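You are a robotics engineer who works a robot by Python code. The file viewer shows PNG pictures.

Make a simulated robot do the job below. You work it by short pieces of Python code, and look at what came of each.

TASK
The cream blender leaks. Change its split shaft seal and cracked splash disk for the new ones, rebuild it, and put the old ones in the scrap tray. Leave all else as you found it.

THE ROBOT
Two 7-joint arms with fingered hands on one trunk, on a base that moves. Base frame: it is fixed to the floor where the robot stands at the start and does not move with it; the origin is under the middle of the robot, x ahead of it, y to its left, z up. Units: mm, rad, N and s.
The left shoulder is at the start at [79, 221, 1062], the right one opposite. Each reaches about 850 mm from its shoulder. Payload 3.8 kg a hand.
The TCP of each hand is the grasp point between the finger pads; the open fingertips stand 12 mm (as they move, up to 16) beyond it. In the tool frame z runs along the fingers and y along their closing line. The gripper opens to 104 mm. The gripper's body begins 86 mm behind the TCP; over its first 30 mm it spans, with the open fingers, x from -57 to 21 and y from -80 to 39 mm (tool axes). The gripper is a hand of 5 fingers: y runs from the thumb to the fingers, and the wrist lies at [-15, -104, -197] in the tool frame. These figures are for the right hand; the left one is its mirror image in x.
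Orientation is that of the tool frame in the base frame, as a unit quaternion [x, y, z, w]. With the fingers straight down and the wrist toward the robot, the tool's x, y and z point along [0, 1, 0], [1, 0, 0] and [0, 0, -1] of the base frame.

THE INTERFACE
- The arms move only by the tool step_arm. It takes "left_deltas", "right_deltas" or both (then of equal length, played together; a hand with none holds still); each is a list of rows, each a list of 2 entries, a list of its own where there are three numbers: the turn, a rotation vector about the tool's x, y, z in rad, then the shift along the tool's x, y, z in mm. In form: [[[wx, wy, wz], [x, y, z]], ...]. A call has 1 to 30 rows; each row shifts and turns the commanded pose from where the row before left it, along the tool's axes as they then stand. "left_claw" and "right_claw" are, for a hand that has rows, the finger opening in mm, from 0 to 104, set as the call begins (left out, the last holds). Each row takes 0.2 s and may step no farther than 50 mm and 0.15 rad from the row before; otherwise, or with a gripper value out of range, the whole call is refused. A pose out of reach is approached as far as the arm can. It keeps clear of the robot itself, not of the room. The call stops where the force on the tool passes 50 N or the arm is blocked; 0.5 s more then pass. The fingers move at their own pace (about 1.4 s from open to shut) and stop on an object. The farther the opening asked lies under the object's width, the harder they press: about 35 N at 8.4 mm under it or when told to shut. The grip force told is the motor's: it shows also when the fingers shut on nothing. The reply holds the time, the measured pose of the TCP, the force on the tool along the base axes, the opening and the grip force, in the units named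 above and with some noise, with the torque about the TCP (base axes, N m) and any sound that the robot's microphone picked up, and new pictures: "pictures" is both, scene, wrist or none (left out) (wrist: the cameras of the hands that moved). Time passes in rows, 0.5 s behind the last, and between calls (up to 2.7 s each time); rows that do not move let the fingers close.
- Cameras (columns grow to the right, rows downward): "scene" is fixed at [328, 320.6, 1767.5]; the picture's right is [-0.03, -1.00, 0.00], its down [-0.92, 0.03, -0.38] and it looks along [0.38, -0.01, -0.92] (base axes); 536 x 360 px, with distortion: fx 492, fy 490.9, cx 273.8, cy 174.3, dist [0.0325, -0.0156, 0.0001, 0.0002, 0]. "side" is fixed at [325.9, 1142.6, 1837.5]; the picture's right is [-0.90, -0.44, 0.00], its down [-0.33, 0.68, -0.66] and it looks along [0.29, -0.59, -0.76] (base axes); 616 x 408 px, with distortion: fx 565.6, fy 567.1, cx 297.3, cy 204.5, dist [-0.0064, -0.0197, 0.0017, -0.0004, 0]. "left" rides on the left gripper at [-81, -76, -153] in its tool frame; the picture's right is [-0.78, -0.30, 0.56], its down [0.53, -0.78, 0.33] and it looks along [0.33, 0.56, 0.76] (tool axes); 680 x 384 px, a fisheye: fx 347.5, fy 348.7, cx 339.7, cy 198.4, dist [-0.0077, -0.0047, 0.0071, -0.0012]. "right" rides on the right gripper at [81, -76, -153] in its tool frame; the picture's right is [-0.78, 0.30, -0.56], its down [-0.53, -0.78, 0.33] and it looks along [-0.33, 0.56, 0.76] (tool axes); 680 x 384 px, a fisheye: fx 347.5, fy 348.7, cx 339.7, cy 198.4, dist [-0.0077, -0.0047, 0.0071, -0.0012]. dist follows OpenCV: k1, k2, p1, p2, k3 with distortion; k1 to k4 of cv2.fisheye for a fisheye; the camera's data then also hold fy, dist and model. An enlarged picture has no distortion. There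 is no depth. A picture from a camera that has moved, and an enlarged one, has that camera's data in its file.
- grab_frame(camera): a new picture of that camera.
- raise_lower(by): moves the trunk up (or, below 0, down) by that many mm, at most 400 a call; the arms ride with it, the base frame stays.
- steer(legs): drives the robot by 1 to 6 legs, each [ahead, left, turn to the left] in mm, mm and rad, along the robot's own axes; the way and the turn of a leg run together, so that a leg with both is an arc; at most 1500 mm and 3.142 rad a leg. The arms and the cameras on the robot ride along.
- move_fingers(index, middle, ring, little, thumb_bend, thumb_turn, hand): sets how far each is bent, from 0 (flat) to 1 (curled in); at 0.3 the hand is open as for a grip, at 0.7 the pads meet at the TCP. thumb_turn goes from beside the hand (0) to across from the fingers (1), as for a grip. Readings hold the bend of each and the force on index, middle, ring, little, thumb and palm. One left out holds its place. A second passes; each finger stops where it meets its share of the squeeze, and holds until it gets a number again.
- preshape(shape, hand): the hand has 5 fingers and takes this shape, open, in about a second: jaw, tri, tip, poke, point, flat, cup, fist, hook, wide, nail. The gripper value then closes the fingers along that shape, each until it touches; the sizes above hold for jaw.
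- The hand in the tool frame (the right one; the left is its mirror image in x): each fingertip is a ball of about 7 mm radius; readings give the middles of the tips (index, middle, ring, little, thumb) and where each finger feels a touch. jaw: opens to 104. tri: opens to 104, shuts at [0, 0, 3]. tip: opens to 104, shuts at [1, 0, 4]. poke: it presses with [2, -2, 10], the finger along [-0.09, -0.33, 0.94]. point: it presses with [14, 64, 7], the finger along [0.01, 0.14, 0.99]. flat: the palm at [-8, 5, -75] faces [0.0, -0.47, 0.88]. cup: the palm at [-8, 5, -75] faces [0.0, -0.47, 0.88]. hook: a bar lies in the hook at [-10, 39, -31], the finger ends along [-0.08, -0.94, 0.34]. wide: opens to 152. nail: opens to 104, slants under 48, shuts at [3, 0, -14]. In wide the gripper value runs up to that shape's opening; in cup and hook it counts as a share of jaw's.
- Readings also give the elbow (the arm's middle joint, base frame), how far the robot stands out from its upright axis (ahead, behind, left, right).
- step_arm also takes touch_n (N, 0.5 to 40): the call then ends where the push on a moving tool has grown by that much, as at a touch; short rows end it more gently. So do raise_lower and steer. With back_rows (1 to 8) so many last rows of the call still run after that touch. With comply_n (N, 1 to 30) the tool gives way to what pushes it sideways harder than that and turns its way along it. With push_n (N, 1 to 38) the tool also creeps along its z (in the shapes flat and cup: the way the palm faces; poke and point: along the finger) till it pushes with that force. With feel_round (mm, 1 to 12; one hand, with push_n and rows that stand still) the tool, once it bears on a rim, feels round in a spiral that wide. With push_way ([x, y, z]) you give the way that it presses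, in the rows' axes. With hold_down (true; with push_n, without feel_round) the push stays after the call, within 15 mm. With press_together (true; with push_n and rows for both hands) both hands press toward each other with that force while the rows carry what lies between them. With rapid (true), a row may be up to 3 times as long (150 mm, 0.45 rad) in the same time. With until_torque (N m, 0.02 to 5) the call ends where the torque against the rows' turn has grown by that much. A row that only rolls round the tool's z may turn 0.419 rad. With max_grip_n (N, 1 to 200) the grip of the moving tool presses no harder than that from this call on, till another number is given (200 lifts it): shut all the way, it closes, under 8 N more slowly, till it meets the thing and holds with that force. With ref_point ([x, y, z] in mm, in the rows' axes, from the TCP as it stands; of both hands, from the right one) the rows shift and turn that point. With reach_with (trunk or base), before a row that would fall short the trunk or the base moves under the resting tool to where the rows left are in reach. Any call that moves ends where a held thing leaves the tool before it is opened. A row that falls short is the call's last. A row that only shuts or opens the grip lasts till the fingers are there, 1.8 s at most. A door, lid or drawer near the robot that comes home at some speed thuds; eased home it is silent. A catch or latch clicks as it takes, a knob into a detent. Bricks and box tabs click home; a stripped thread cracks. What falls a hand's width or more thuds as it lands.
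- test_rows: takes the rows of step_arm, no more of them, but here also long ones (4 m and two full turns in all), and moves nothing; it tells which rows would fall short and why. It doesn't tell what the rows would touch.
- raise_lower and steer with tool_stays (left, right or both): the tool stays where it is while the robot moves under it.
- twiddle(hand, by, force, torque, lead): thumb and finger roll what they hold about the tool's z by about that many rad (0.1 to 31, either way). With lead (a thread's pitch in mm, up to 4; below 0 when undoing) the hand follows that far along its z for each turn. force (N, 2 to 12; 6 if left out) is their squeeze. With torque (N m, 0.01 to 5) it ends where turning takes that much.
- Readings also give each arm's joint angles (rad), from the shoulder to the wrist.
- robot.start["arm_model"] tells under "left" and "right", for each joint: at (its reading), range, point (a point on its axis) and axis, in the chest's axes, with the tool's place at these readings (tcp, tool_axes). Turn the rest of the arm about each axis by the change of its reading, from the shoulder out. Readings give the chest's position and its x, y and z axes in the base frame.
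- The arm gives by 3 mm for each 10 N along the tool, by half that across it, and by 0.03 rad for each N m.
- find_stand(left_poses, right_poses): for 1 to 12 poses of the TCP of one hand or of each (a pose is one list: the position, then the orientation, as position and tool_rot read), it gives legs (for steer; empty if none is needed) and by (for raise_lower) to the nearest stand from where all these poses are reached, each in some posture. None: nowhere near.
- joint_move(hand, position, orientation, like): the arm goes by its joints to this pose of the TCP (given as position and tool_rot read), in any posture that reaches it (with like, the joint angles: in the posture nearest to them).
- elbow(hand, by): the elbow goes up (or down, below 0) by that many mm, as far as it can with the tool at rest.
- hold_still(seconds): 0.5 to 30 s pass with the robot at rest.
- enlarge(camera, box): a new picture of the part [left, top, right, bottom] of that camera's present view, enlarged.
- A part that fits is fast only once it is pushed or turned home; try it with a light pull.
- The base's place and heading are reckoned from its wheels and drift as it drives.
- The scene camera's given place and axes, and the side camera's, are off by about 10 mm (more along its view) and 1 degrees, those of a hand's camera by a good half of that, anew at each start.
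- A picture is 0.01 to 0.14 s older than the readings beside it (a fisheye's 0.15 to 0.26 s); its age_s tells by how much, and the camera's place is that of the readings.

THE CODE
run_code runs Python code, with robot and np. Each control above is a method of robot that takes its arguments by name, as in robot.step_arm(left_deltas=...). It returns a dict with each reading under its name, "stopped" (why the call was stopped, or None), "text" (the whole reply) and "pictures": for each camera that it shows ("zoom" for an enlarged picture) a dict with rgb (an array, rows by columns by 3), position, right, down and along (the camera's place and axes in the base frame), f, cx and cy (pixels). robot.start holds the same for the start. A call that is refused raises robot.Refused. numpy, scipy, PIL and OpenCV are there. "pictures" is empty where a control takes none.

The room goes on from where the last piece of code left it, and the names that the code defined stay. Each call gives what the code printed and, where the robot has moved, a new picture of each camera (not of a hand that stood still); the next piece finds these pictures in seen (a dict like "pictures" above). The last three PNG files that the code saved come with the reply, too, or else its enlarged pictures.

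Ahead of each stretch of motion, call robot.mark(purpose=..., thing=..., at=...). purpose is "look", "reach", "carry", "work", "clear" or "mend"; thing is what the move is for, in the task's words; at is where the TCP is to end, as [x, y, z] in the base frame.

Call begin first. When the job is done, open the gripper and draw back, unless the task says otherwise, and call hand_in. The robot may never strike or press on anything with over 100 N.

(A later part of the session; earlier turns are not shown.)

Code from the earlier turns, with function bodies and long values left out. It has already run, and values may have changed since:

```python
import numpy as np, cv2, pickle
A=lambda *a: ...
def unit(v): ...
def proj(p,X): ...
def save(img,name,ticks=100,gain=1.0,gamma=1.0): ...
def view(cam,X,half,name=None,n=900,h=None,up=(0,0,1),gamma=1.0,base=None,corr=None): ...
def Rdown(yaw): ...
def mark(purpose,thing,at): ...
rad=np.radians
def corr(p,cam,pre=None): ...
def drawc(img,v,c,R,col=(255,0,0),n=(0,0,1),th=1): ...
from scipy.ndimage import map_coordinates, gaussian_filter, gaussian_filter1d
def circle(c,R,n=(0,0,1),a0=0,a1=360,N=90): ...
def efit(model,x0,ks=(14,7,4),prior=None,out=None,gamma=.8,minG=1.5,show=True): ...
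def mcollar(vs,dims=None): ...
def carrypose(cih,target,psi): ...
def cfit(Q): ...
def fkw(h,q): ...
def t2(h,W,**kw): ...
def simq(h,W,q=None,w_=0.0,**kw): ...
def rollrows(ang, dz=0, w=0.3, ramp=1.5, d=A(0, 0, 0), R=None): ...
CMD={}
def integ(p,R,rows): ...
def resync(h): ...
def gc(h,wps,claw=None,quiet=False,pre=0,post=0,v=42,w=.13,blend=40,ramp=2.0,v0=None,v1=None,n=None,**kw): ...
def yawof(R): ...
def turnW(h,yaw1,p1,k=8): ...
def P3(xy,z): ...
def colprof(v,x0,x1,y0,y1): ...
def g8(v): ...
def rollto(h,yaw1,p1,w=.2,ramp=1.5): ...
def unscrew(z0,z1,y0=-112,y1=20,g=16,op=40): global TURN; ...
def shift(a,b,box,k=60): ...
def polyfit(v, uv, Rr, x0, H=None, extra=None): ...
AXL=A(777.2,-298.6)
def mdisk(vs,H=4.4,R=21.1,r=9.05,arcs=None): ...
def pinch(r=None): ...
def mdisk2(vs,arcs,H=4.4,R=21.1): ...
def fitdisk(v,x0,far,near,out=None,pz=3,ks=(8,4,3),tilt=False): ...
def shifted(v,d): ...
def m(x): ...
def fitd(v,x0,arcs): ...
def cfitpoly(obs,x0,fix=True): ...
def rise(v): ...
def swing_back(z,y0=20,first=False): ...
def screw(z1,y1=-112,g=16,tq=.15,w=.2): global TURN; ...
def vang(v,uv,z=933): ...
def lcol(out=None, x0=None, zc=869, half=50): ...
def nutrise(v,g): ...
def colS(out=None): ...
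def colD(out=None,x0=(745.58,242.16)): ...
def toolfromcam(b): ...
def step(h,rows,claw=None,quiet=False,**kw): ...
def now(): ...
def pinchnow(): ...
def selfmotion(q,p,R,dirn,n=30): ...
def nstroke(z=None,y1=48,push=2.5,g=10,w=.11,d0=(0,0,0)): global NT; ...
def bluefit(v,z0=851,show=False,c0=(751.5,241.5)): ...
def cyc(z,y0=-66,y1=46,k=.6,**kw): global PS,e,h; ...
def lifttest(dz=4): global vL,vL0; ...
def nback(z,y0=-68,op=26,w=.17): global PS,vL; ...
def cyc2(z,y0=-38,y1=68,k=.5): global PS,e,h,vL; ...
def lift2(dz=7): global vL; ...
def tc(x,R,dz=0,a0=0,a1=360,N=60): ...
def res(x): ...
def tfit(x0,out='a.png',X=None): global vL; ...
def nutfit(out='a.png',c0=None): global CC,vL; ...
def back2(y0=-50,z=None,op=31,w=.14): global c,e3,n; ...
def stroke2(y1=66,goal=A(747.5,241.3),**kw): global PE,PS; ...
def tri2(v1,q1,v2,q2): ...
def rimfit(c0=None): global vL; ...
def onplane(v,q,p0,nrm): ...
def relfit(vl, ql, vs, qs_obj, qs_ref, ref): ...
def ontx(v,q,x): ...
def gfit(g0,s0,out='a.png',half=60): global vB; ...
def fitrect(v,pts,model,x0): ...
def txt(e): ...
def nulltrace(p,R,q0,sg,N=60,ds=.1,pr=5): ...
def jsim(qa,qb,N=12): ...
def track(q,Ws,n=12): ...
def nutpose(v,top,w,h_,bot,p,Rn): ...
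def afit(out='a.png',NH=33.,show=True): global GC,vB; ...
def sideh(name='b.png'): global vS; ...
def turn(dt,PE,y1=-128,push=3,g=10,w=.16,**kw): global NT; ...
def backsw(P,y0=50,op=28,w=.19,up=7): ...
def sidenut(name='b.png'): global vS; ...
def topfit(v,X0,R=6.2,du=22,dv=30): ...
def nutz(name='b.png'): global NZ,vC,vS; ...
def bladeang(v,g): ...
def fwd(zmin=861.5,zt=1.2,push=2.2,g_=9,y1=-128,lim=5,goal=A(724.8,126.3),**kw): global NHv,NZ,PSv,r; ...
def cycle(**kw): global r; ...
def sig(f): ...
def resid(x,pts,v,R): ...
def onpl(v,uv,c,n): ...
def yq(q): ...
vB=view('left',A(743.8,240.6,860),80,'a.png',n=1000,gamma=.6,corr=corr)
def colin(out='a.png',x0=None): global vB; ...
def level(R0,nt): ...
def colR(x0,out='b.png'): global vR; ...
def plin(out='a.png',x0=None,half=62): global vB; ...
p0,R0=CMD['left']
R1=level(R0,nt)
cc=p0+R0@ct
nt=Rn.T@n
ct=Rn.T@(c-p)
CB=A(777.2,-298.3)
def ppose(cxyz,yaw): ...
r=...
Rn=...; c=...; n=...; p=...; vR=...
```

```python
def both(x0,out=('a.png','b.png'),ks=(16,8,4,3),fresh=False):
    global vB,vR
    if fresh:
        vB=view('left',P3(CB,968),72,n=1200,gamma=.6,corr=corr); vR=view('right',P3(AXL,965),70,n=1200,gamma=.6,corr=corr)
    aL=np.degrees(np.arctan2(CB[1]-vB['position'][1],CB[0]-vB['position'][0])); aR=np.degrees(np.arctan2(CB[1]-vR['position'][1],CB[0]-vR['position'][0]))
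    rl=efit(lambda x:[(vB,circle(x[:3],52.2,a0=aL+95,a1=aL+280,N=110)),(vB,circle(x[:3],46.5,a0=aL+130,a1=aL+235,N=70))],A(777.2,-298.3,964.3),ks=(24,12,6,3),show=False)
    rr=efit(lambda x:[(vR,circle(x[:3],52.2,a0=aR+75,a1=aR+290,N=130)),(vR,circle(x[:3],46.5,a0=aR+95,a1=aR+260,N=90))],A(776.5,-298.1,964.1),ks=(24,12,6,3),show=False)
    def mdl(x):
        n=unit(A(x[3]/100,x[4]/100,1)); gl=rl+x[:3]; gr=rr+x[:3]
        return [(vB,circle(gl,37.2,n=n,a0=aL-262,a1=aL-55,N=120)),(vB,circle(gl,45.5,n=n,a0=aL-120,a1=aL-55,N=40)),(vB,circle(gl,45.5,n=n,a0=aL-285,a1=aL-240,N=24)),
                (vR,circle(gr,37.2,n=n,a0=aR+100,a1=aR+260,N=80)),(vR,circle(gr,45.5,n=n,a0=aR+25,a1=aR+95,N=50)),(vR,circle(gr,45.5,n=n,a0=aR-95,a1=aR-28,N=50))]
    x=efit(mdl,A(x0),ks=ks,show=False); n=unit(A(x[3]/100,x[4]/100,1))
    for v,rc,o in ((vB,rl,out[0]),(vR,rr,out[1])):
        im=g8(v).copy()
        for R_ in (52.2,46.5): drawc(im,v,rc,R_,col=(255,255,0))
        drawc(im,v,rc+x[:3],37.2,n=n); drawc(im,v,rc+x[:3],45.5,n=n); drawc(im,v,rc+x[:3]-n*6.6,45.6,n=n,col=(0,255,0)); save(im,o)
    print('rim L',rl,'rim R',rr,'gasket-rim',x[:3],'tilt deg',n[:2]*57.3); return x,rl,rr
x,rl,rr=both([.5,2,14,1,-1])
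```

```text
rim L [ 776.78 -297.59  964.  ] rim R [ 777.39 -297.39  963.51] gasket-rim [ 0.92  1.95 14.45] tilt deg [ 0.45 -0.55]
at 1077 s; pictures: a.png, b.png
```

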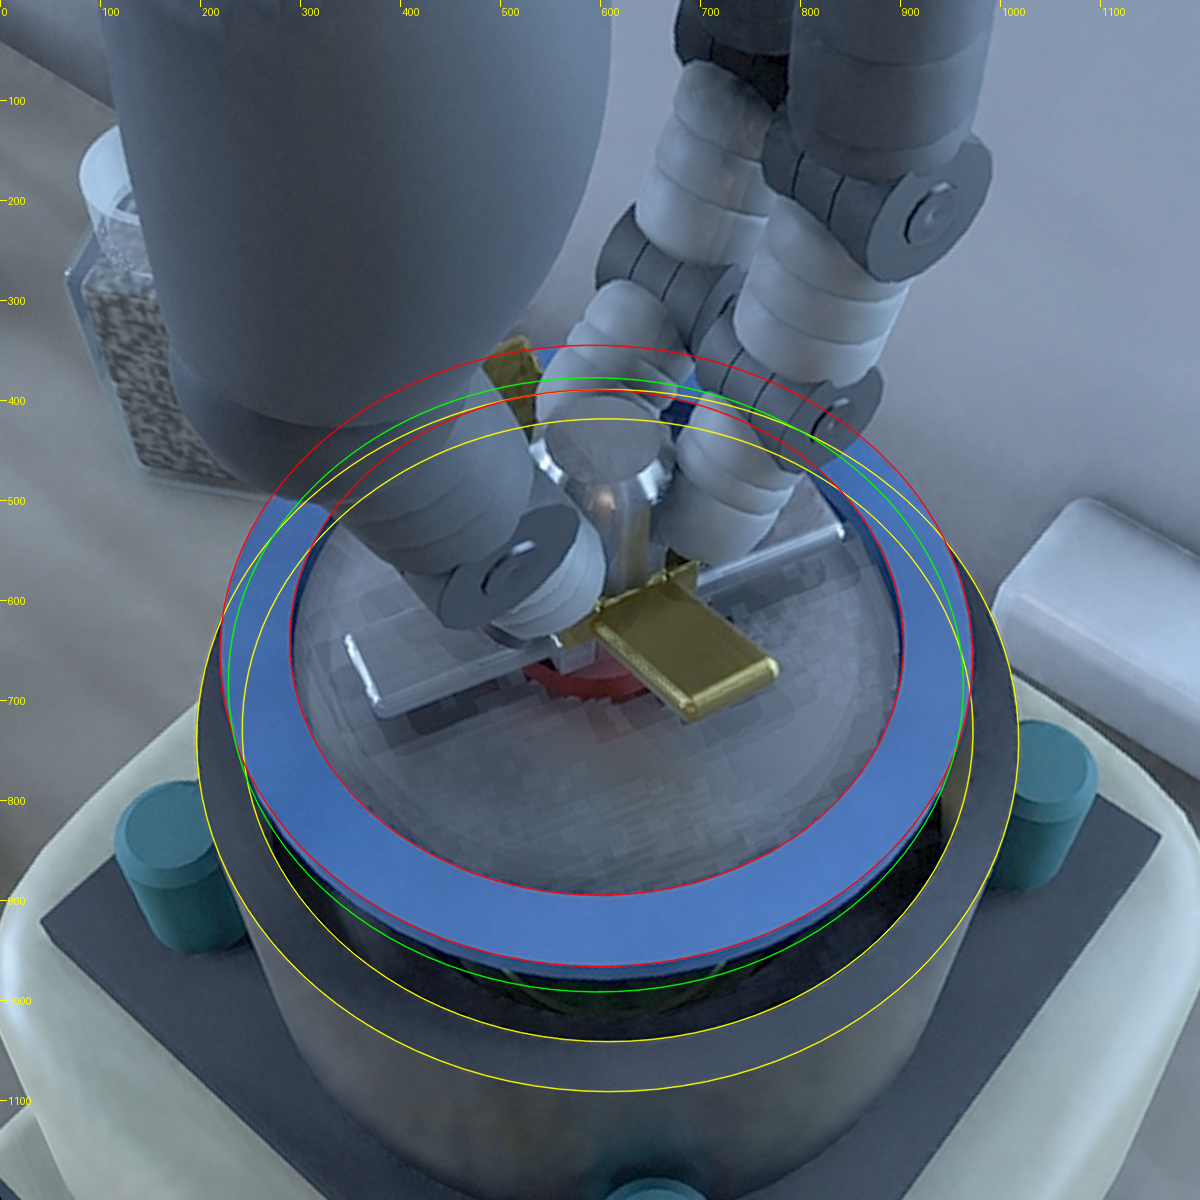

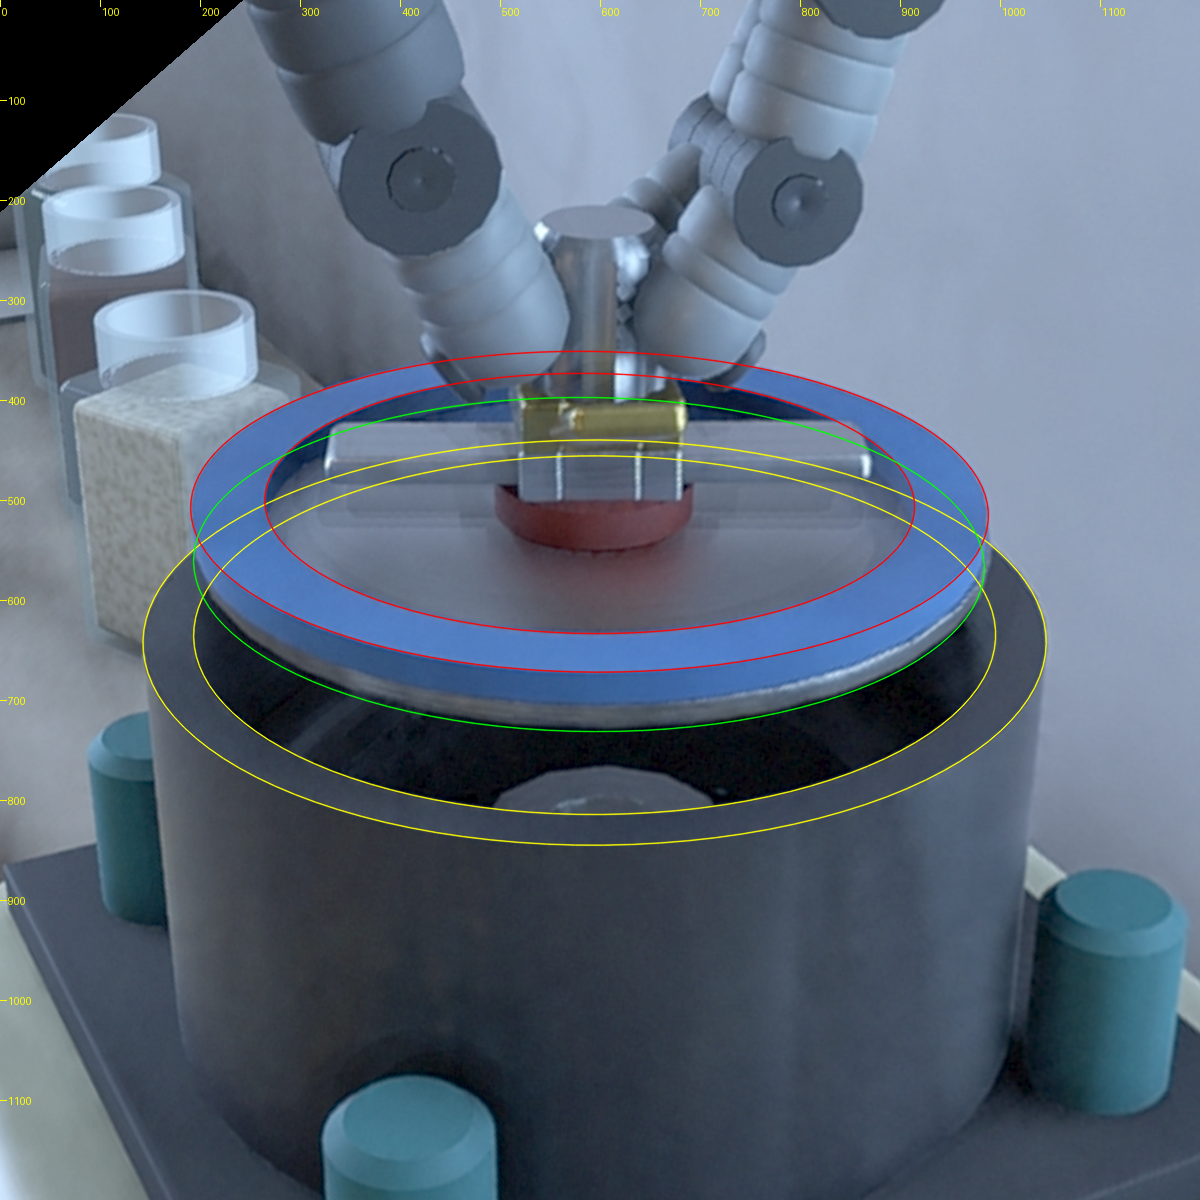

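```python
p0,R0=CMD['left']
r=gc('left',[(p0+A(-1.1,-1.8,-6.2),R0)],n=4,post=1)
x,rl,rr=both([0,0,8.3,.8,-1],fresh=True)
```

```text
L t1079 p [ 773.  -299.7  999.8] yaw -15.2 z [0.048, -0.001, -0.999] F [0.5, 0.3, -1.6] T [0.01, -0.03, -0.05] w 7.3 g 11.9 ff [4.5, 5.3, 0.1, 0.0, 10.2, 0.0]
rim L [ 776.94 -297.94  963.26] rim R [ 777.42 -297.16  963.6 ] gasket-rim [-1.48  0.55  8.71] tilt deg [-0.1  -0.12]
at 1079 s; pictures: scene, left, side, a.png, b.png
```

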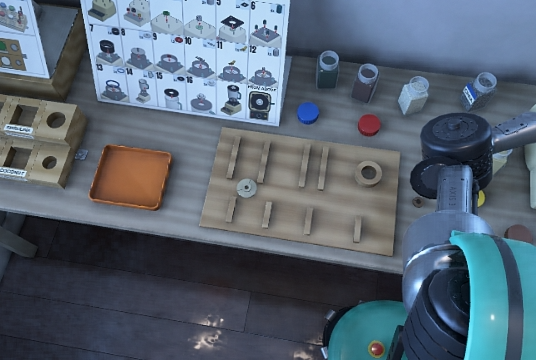

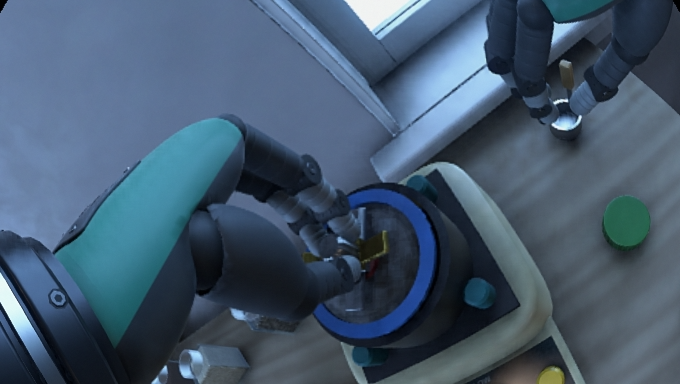

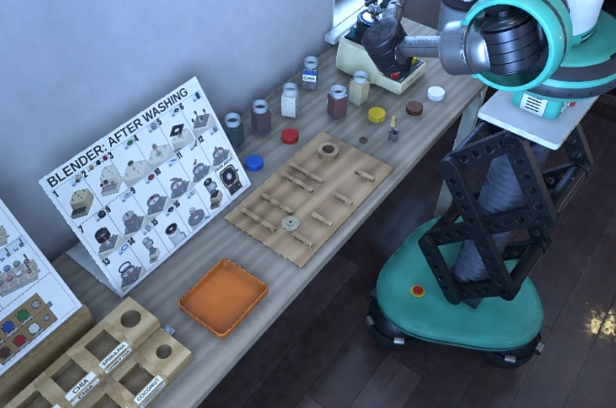

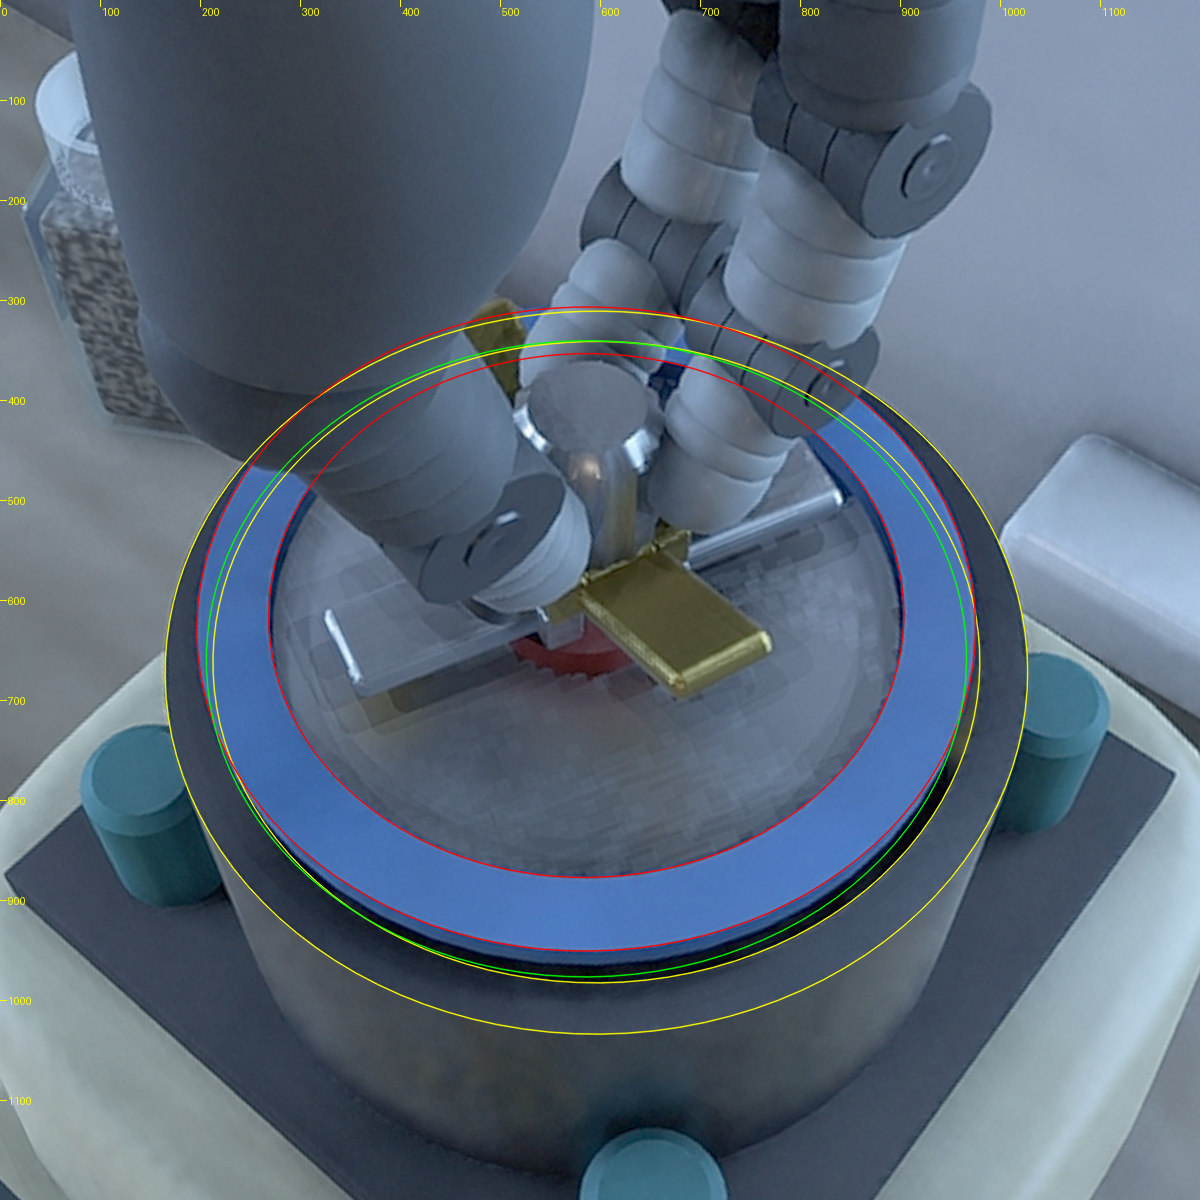

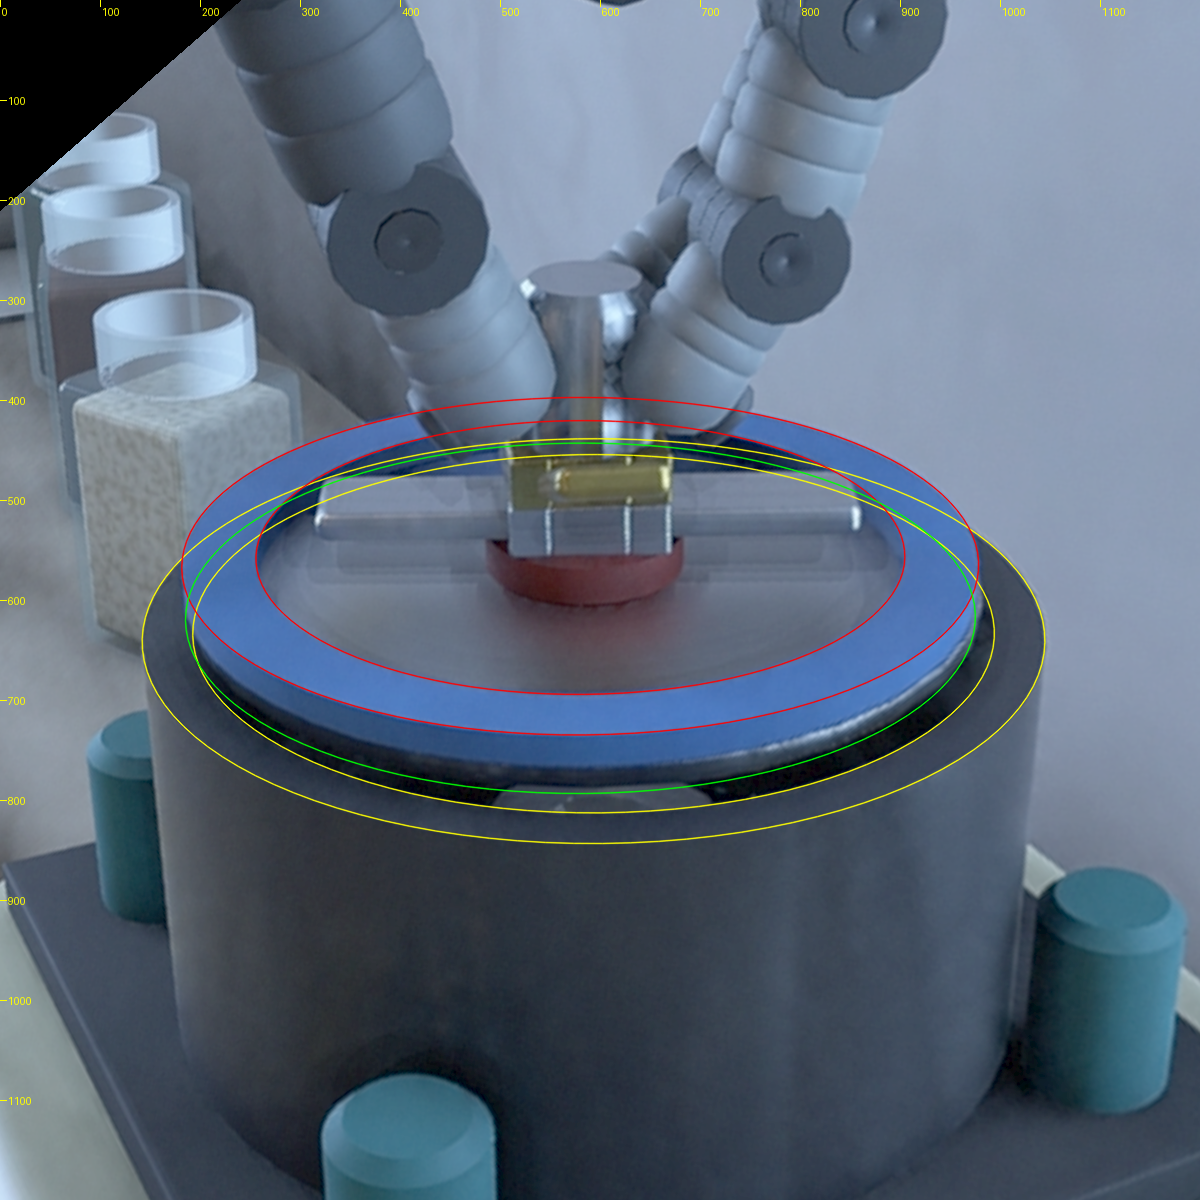

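```python
p0,R0=CMD['left']
r=gc('left',[(p0+A(1.15,-.5,-1.5),R0)],n=2,post=1)
x,rl,rr=both([-.3,0,7.2,0,0],fresh=True)
```

```text
L t1080 p [ 774.6 -299.9  997.6] yaw -15.2 z [0.048, -0.001, -0.999] F [0.3, 0.2, -2.6] T [-0.03, 0.01, 0.01] w 7.3 g 11.7 ff [4.7, 5.5, 0.0, 0.0, 10.1, 0.1]
rim L [ 776.67 -297.26  964.27] rim R [ 777.4  -297.18  963.62] gasket-rim [-0.7  -0.58  7.08] tilt deg [-0.08 -0.04]
at 1080 s; pictures: scene, side, a.png, b.png
```

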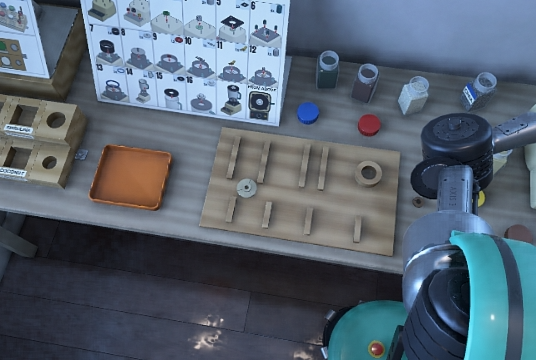

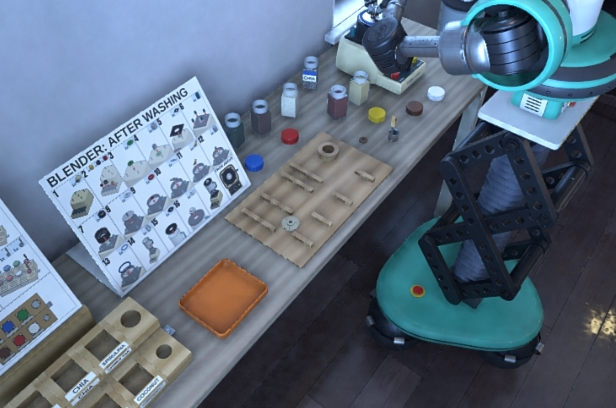

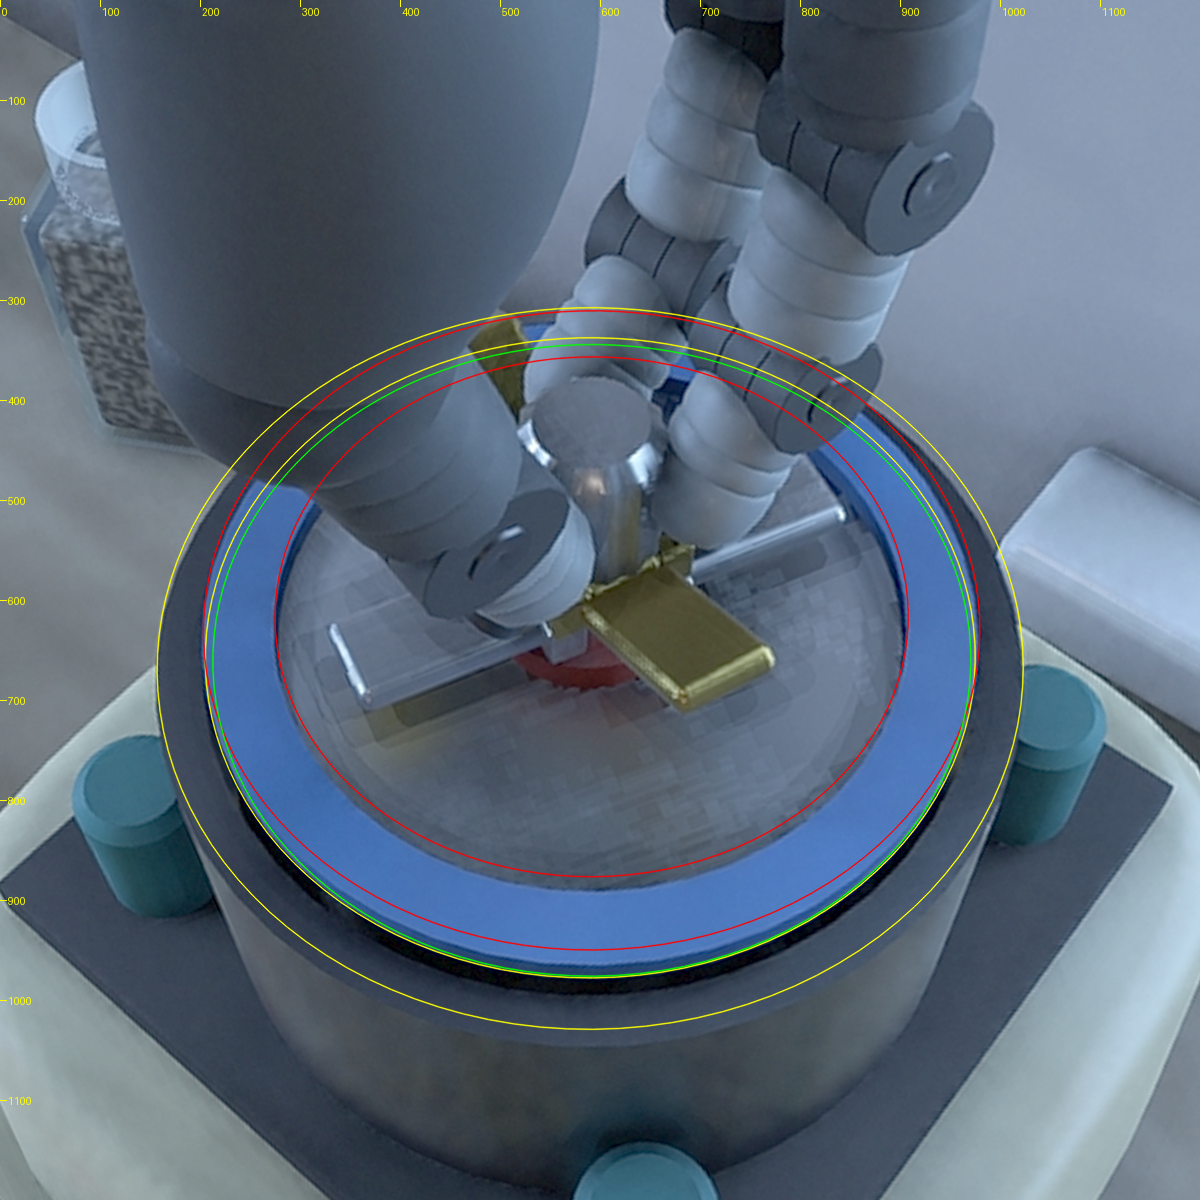

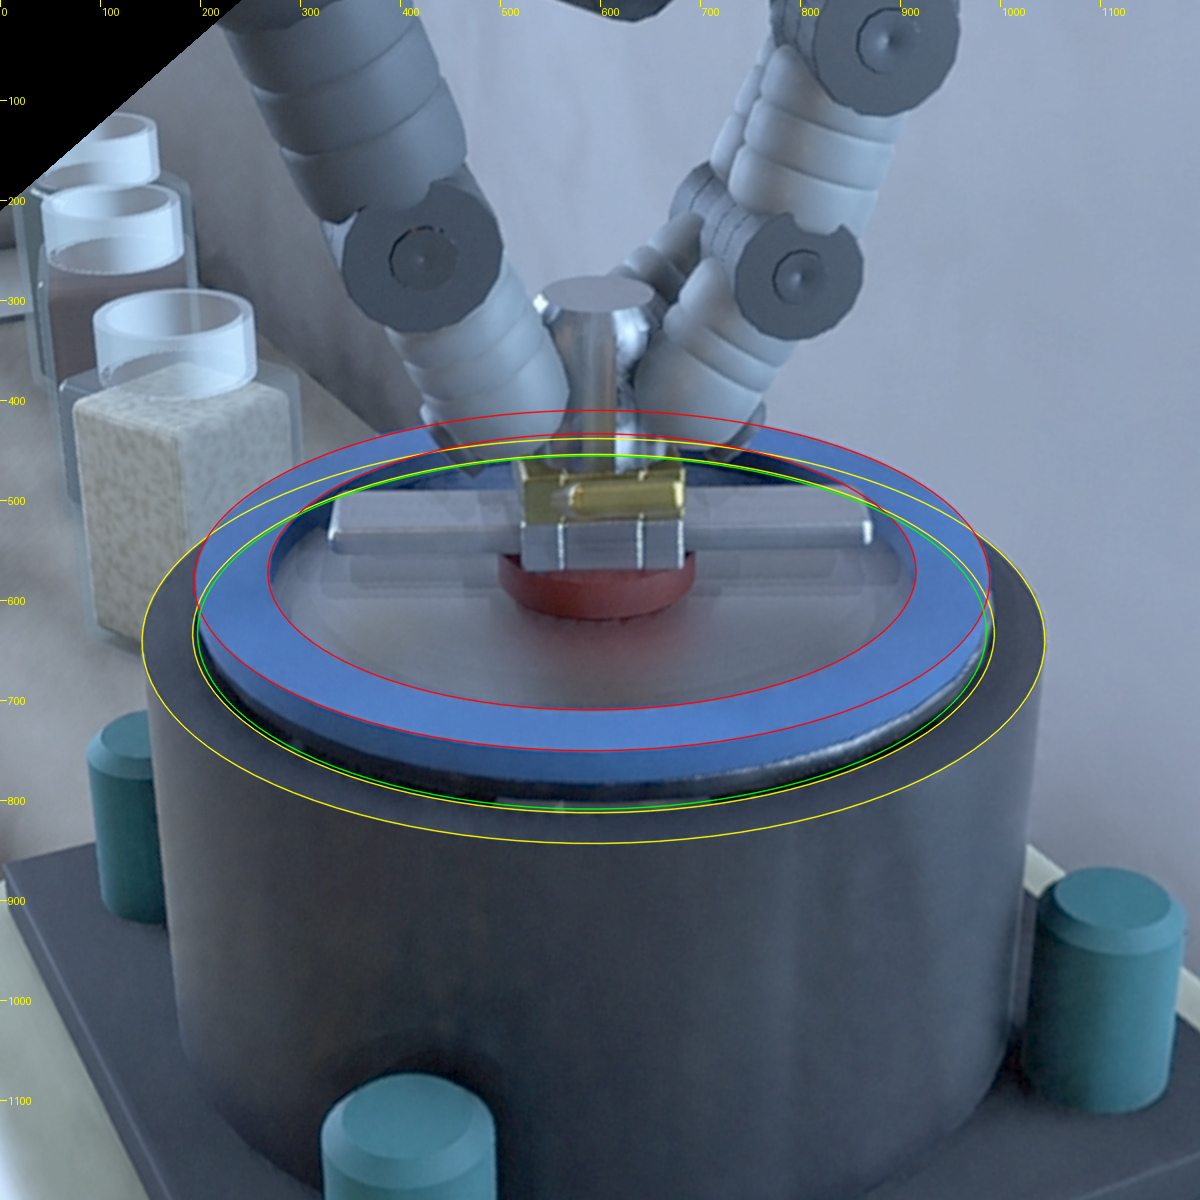

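```python
def score(v,P):
    im=v.setdefault('sm',gaussian_filter(g8(v).astype(float).mean(2),1.3)); G=v.setdefault('G',np.gradient(im))
    q=proj(v,P); t=np.gradient(q,axis=0); nn=unit(np.c_[t[:,1],-t[:,0]])
    gx=map_coordinates(G[1],[q[:,1],q[:,0]],order=1); gy=map_coordinates(G[0],[q[:,1],q[:,0]],order=1)
    return np.minimum(np.abs(gx*nn[:,0]+gy*nn[:,1]),3).mean()
def msfit(mdl,x0,starts,ks=(10,6,3)):
    best=None
    for s in starts:
        x=A(x0).copy(); x[:3]+=s
        x=efit(mdl,x,ks=ks,show=False); sc=np.mean([score(v,P) for v,P in mdl(x)])
        if best is None or sc>best[0]: best=(sc,x)
    return best[1]
ST=[A(0,0,0),A(1.5,.8,0),A(-1.5,-.8,0),A(0,0,2),A(0,0,-2),A(-.8,1.5,0),A(.8,-1.5,0)]
def both(x0,out=('a.png','b.png'),fresh=False,inside=False):
    global vB,vR
    if fresh:
        vB=view('left',P3(CB,968),72,n=1200,gamma=.6,corr=corr); vR=view('right',P3(AXL,965),70,n=1200,gamma=.6,corr=corr)
    aL=np.degrees(np.arctan2(CB[1]-vB['position'][1],CB[0]-vB['position'][0])); aR=np.degrees(np.arctan2(CB[1]-vR['position'][1],CB[0]-vR['position'][0]))
    rl=msfit(lambda x:[(vB,circle(x[:3],52.2,a0=aL+95,a1=aL+280,N=110)),(vB,circle(x[:3],46.5,a0=aL+130,a1=aL+235,N=70))],A(776.9,-297.8,963.7),ST)
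    rr=msfit(lambda x:[(vR,circle(x[:3],52.2,a0=aR+75,a1=aR+290,N=130)),(vR,circle(x[:3],46.5,a0=aR+95,a1=aR+260,N=90))],A(777.4,-297.3,963.6),ST[:3])
    def mdl(x):
        n=unit(A(x[3]/100,x[4]/100,1)); gl=rl+x[:3]; gr=rr+x[:3]
        if inside: return [(vB,circle(gl,37.2,n=n,a0=aL-130,a1=aL-50,N=60)),(vB,circle(gl,45.5,n=n,a0=aL-90,a1=aL-50,N=30)),(vR,circle(gr,45.5,n=n,a0=aR+22,a1=aR+50,N=30)),(vR,circle(gr,45.5,n=n,a0=aR-50,a1=aR-22,N=30))]
        return [(vB,circle(gl,37.2,n=n,a0=aL-262,a1=aL-55,N=120)),(vB,circle(gl,45.5,n=n,a0=aL-120,a1=aL-55,N=40)),(vB,circle(gl,45.5,n=n,a0=aL-285,a1=aL-240,N=24)),
                (vR,circle(gr,37.2,n=n,a0=aR+100,a1=aR+260,N=80)),(vR,circle(gr,45.5,n=n,a0=aR+25,a1=aR+95,N=50)),(vR,circle(gr,45.5,n=n,a0=aR-95,a1=aR-28,N=50))]
    x=msfit(mdl,A(x0),ST[:5]); n=unit(A(x[3]/100,x[4]/100,1))
    for v,rc,o in ((vB,rl,out[0]),(vR,rr,out[1])):
        im=g8(v).copy()
        for R_ in (52.2,46.5): drawc(im,v,rc,R_,col=(255,255,0))
        drawc(im,v,rc+x[:3],37.2,n=n); drawc(im,v,rc+x[:3],45.5,n=n); save(im,o)
    print('rim L',rl,'rim R',rr,'gasket-rim',x[:3],'tilt deg',n[:2]*57.3); return x,rl,rr
x,rl,rr=both([-.3,0,7.2,0,0])
```

```text
rim L [ 775.19 -297.91  963.43] rim R [ 777.4  -297.18  963.62] gasket-rim [-0.36 -0.3   6.88] tilt deg [-0.09 -0.11]
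at 1080 s; pictures: a.png, b.png
```

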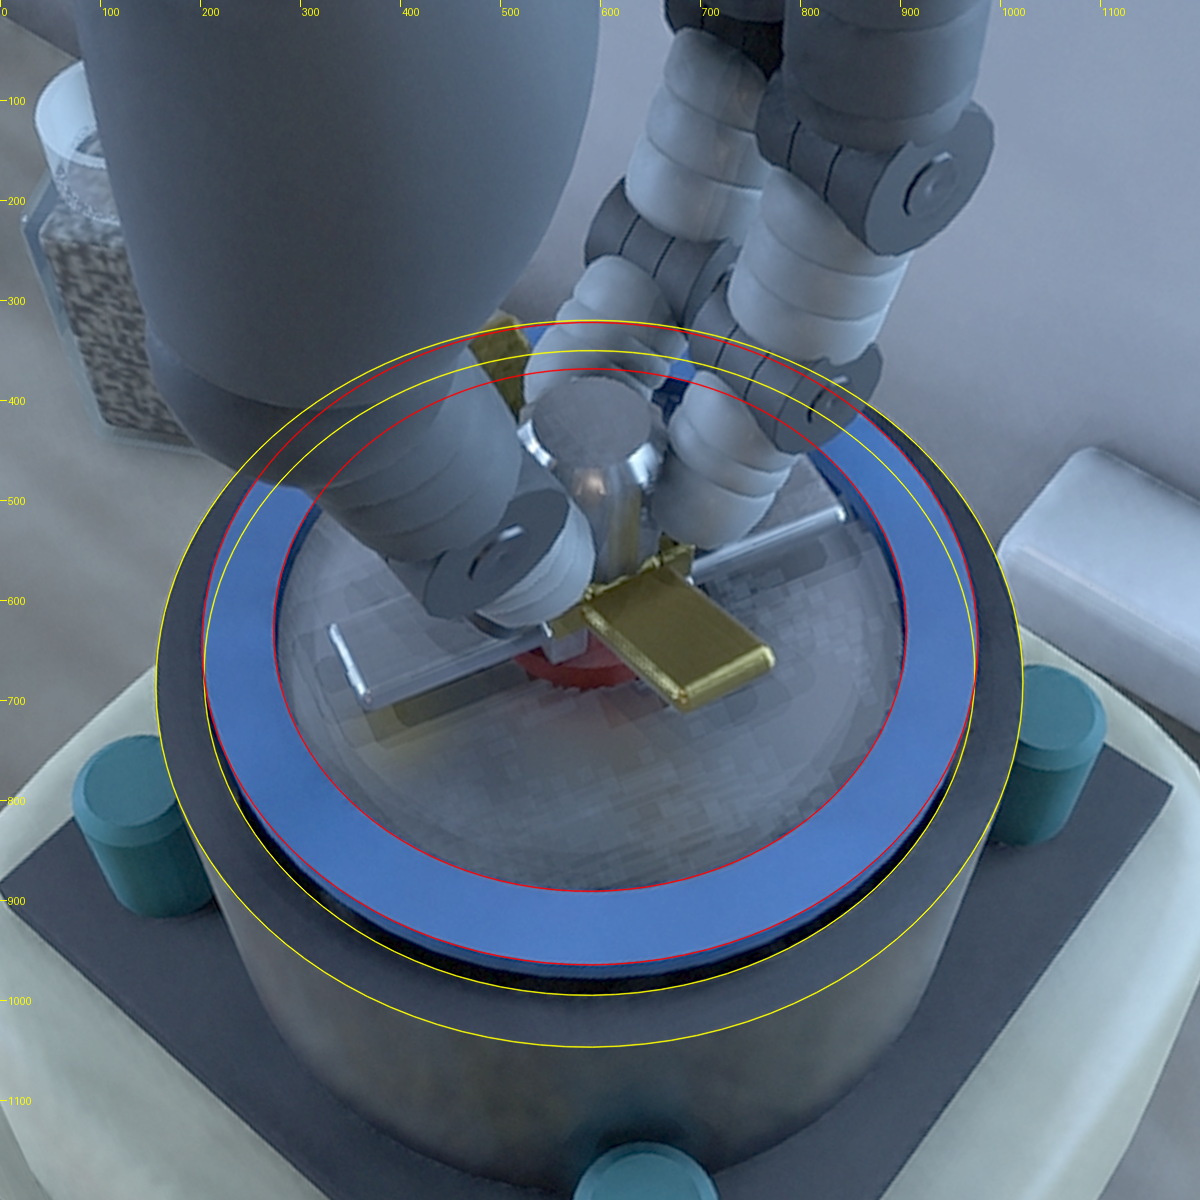

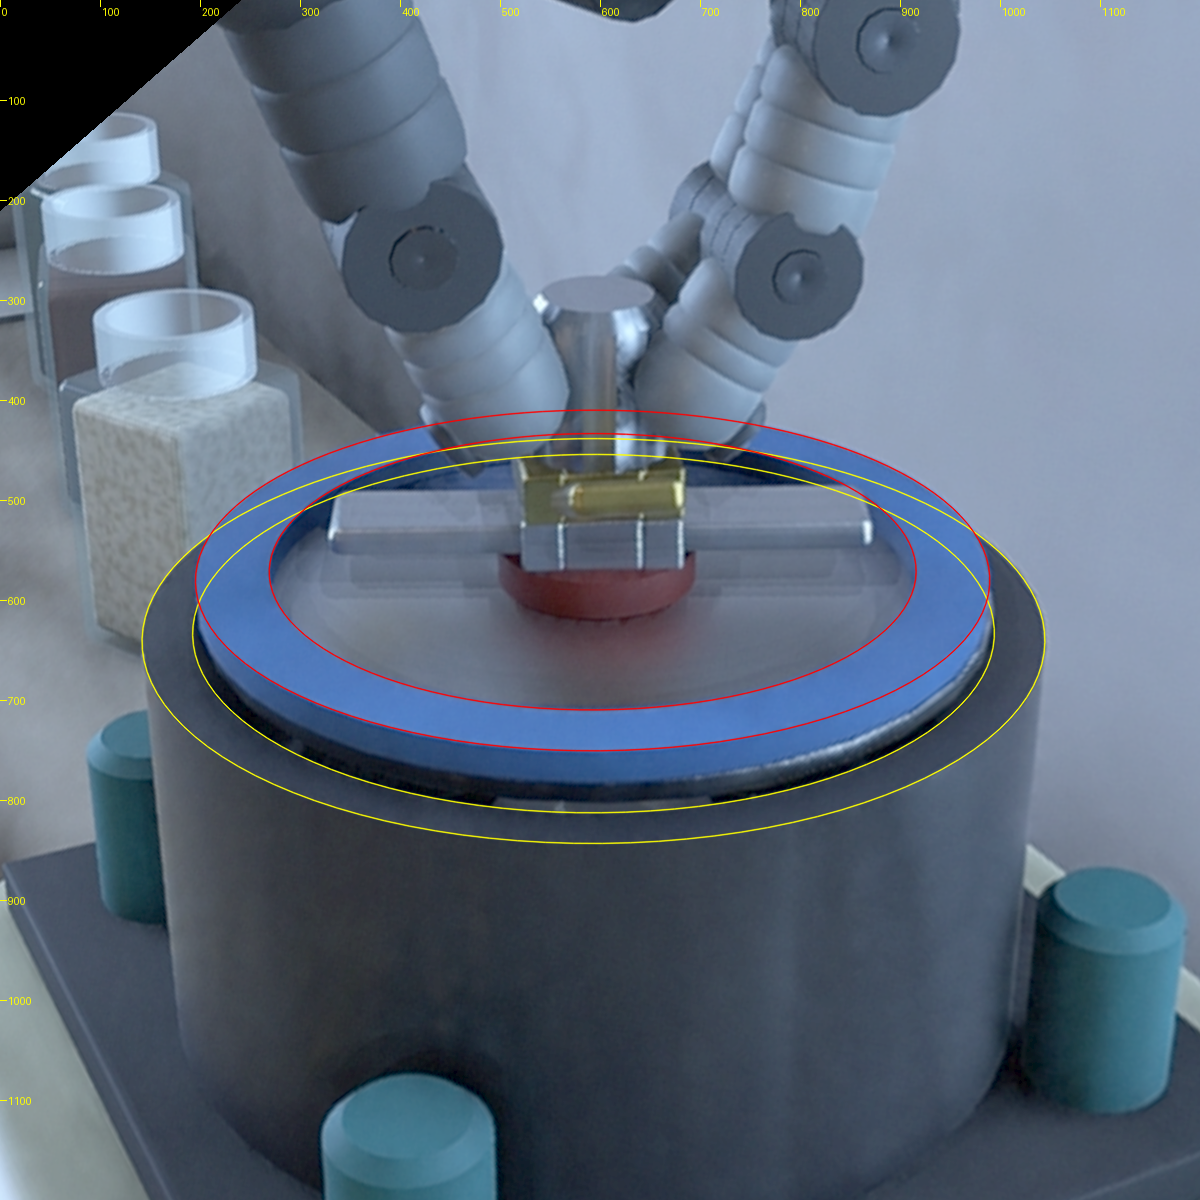

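```python
p0,R0=CMD['left']
r=gc('left',[(p0+A(.2,.3,-1.5),R0),(p0+A(.2,.3,-9),R0)],v=1.5,blend=1,ramp=1,touch_n=2.0)
x,rl,rr=both([0,0,r['left_position'][2]-997.6+6.9,0,0],fresh=True)
```

```text
L t1082 p [ 775.8 -298.3  988.4] yaw -15.1 z [0.049, 0.002, -0.999] F [-0.3, 0.2, -1.8] T [0.0, 0.02, -0.06] w 7.2 g 12.0 ff [4.8, 6.0, 0.1, 0.0, 10.2, 0.0]
rim L [ 777.04 -299.22  962.66] rim R [ 778.06 -297.12  963.58] gasket-rim [-0.04 -0.53 -1.33] tilt deg [-0.86  0.79]
at 1082 s; pictures: scene, left, side, a.png, b.png
```

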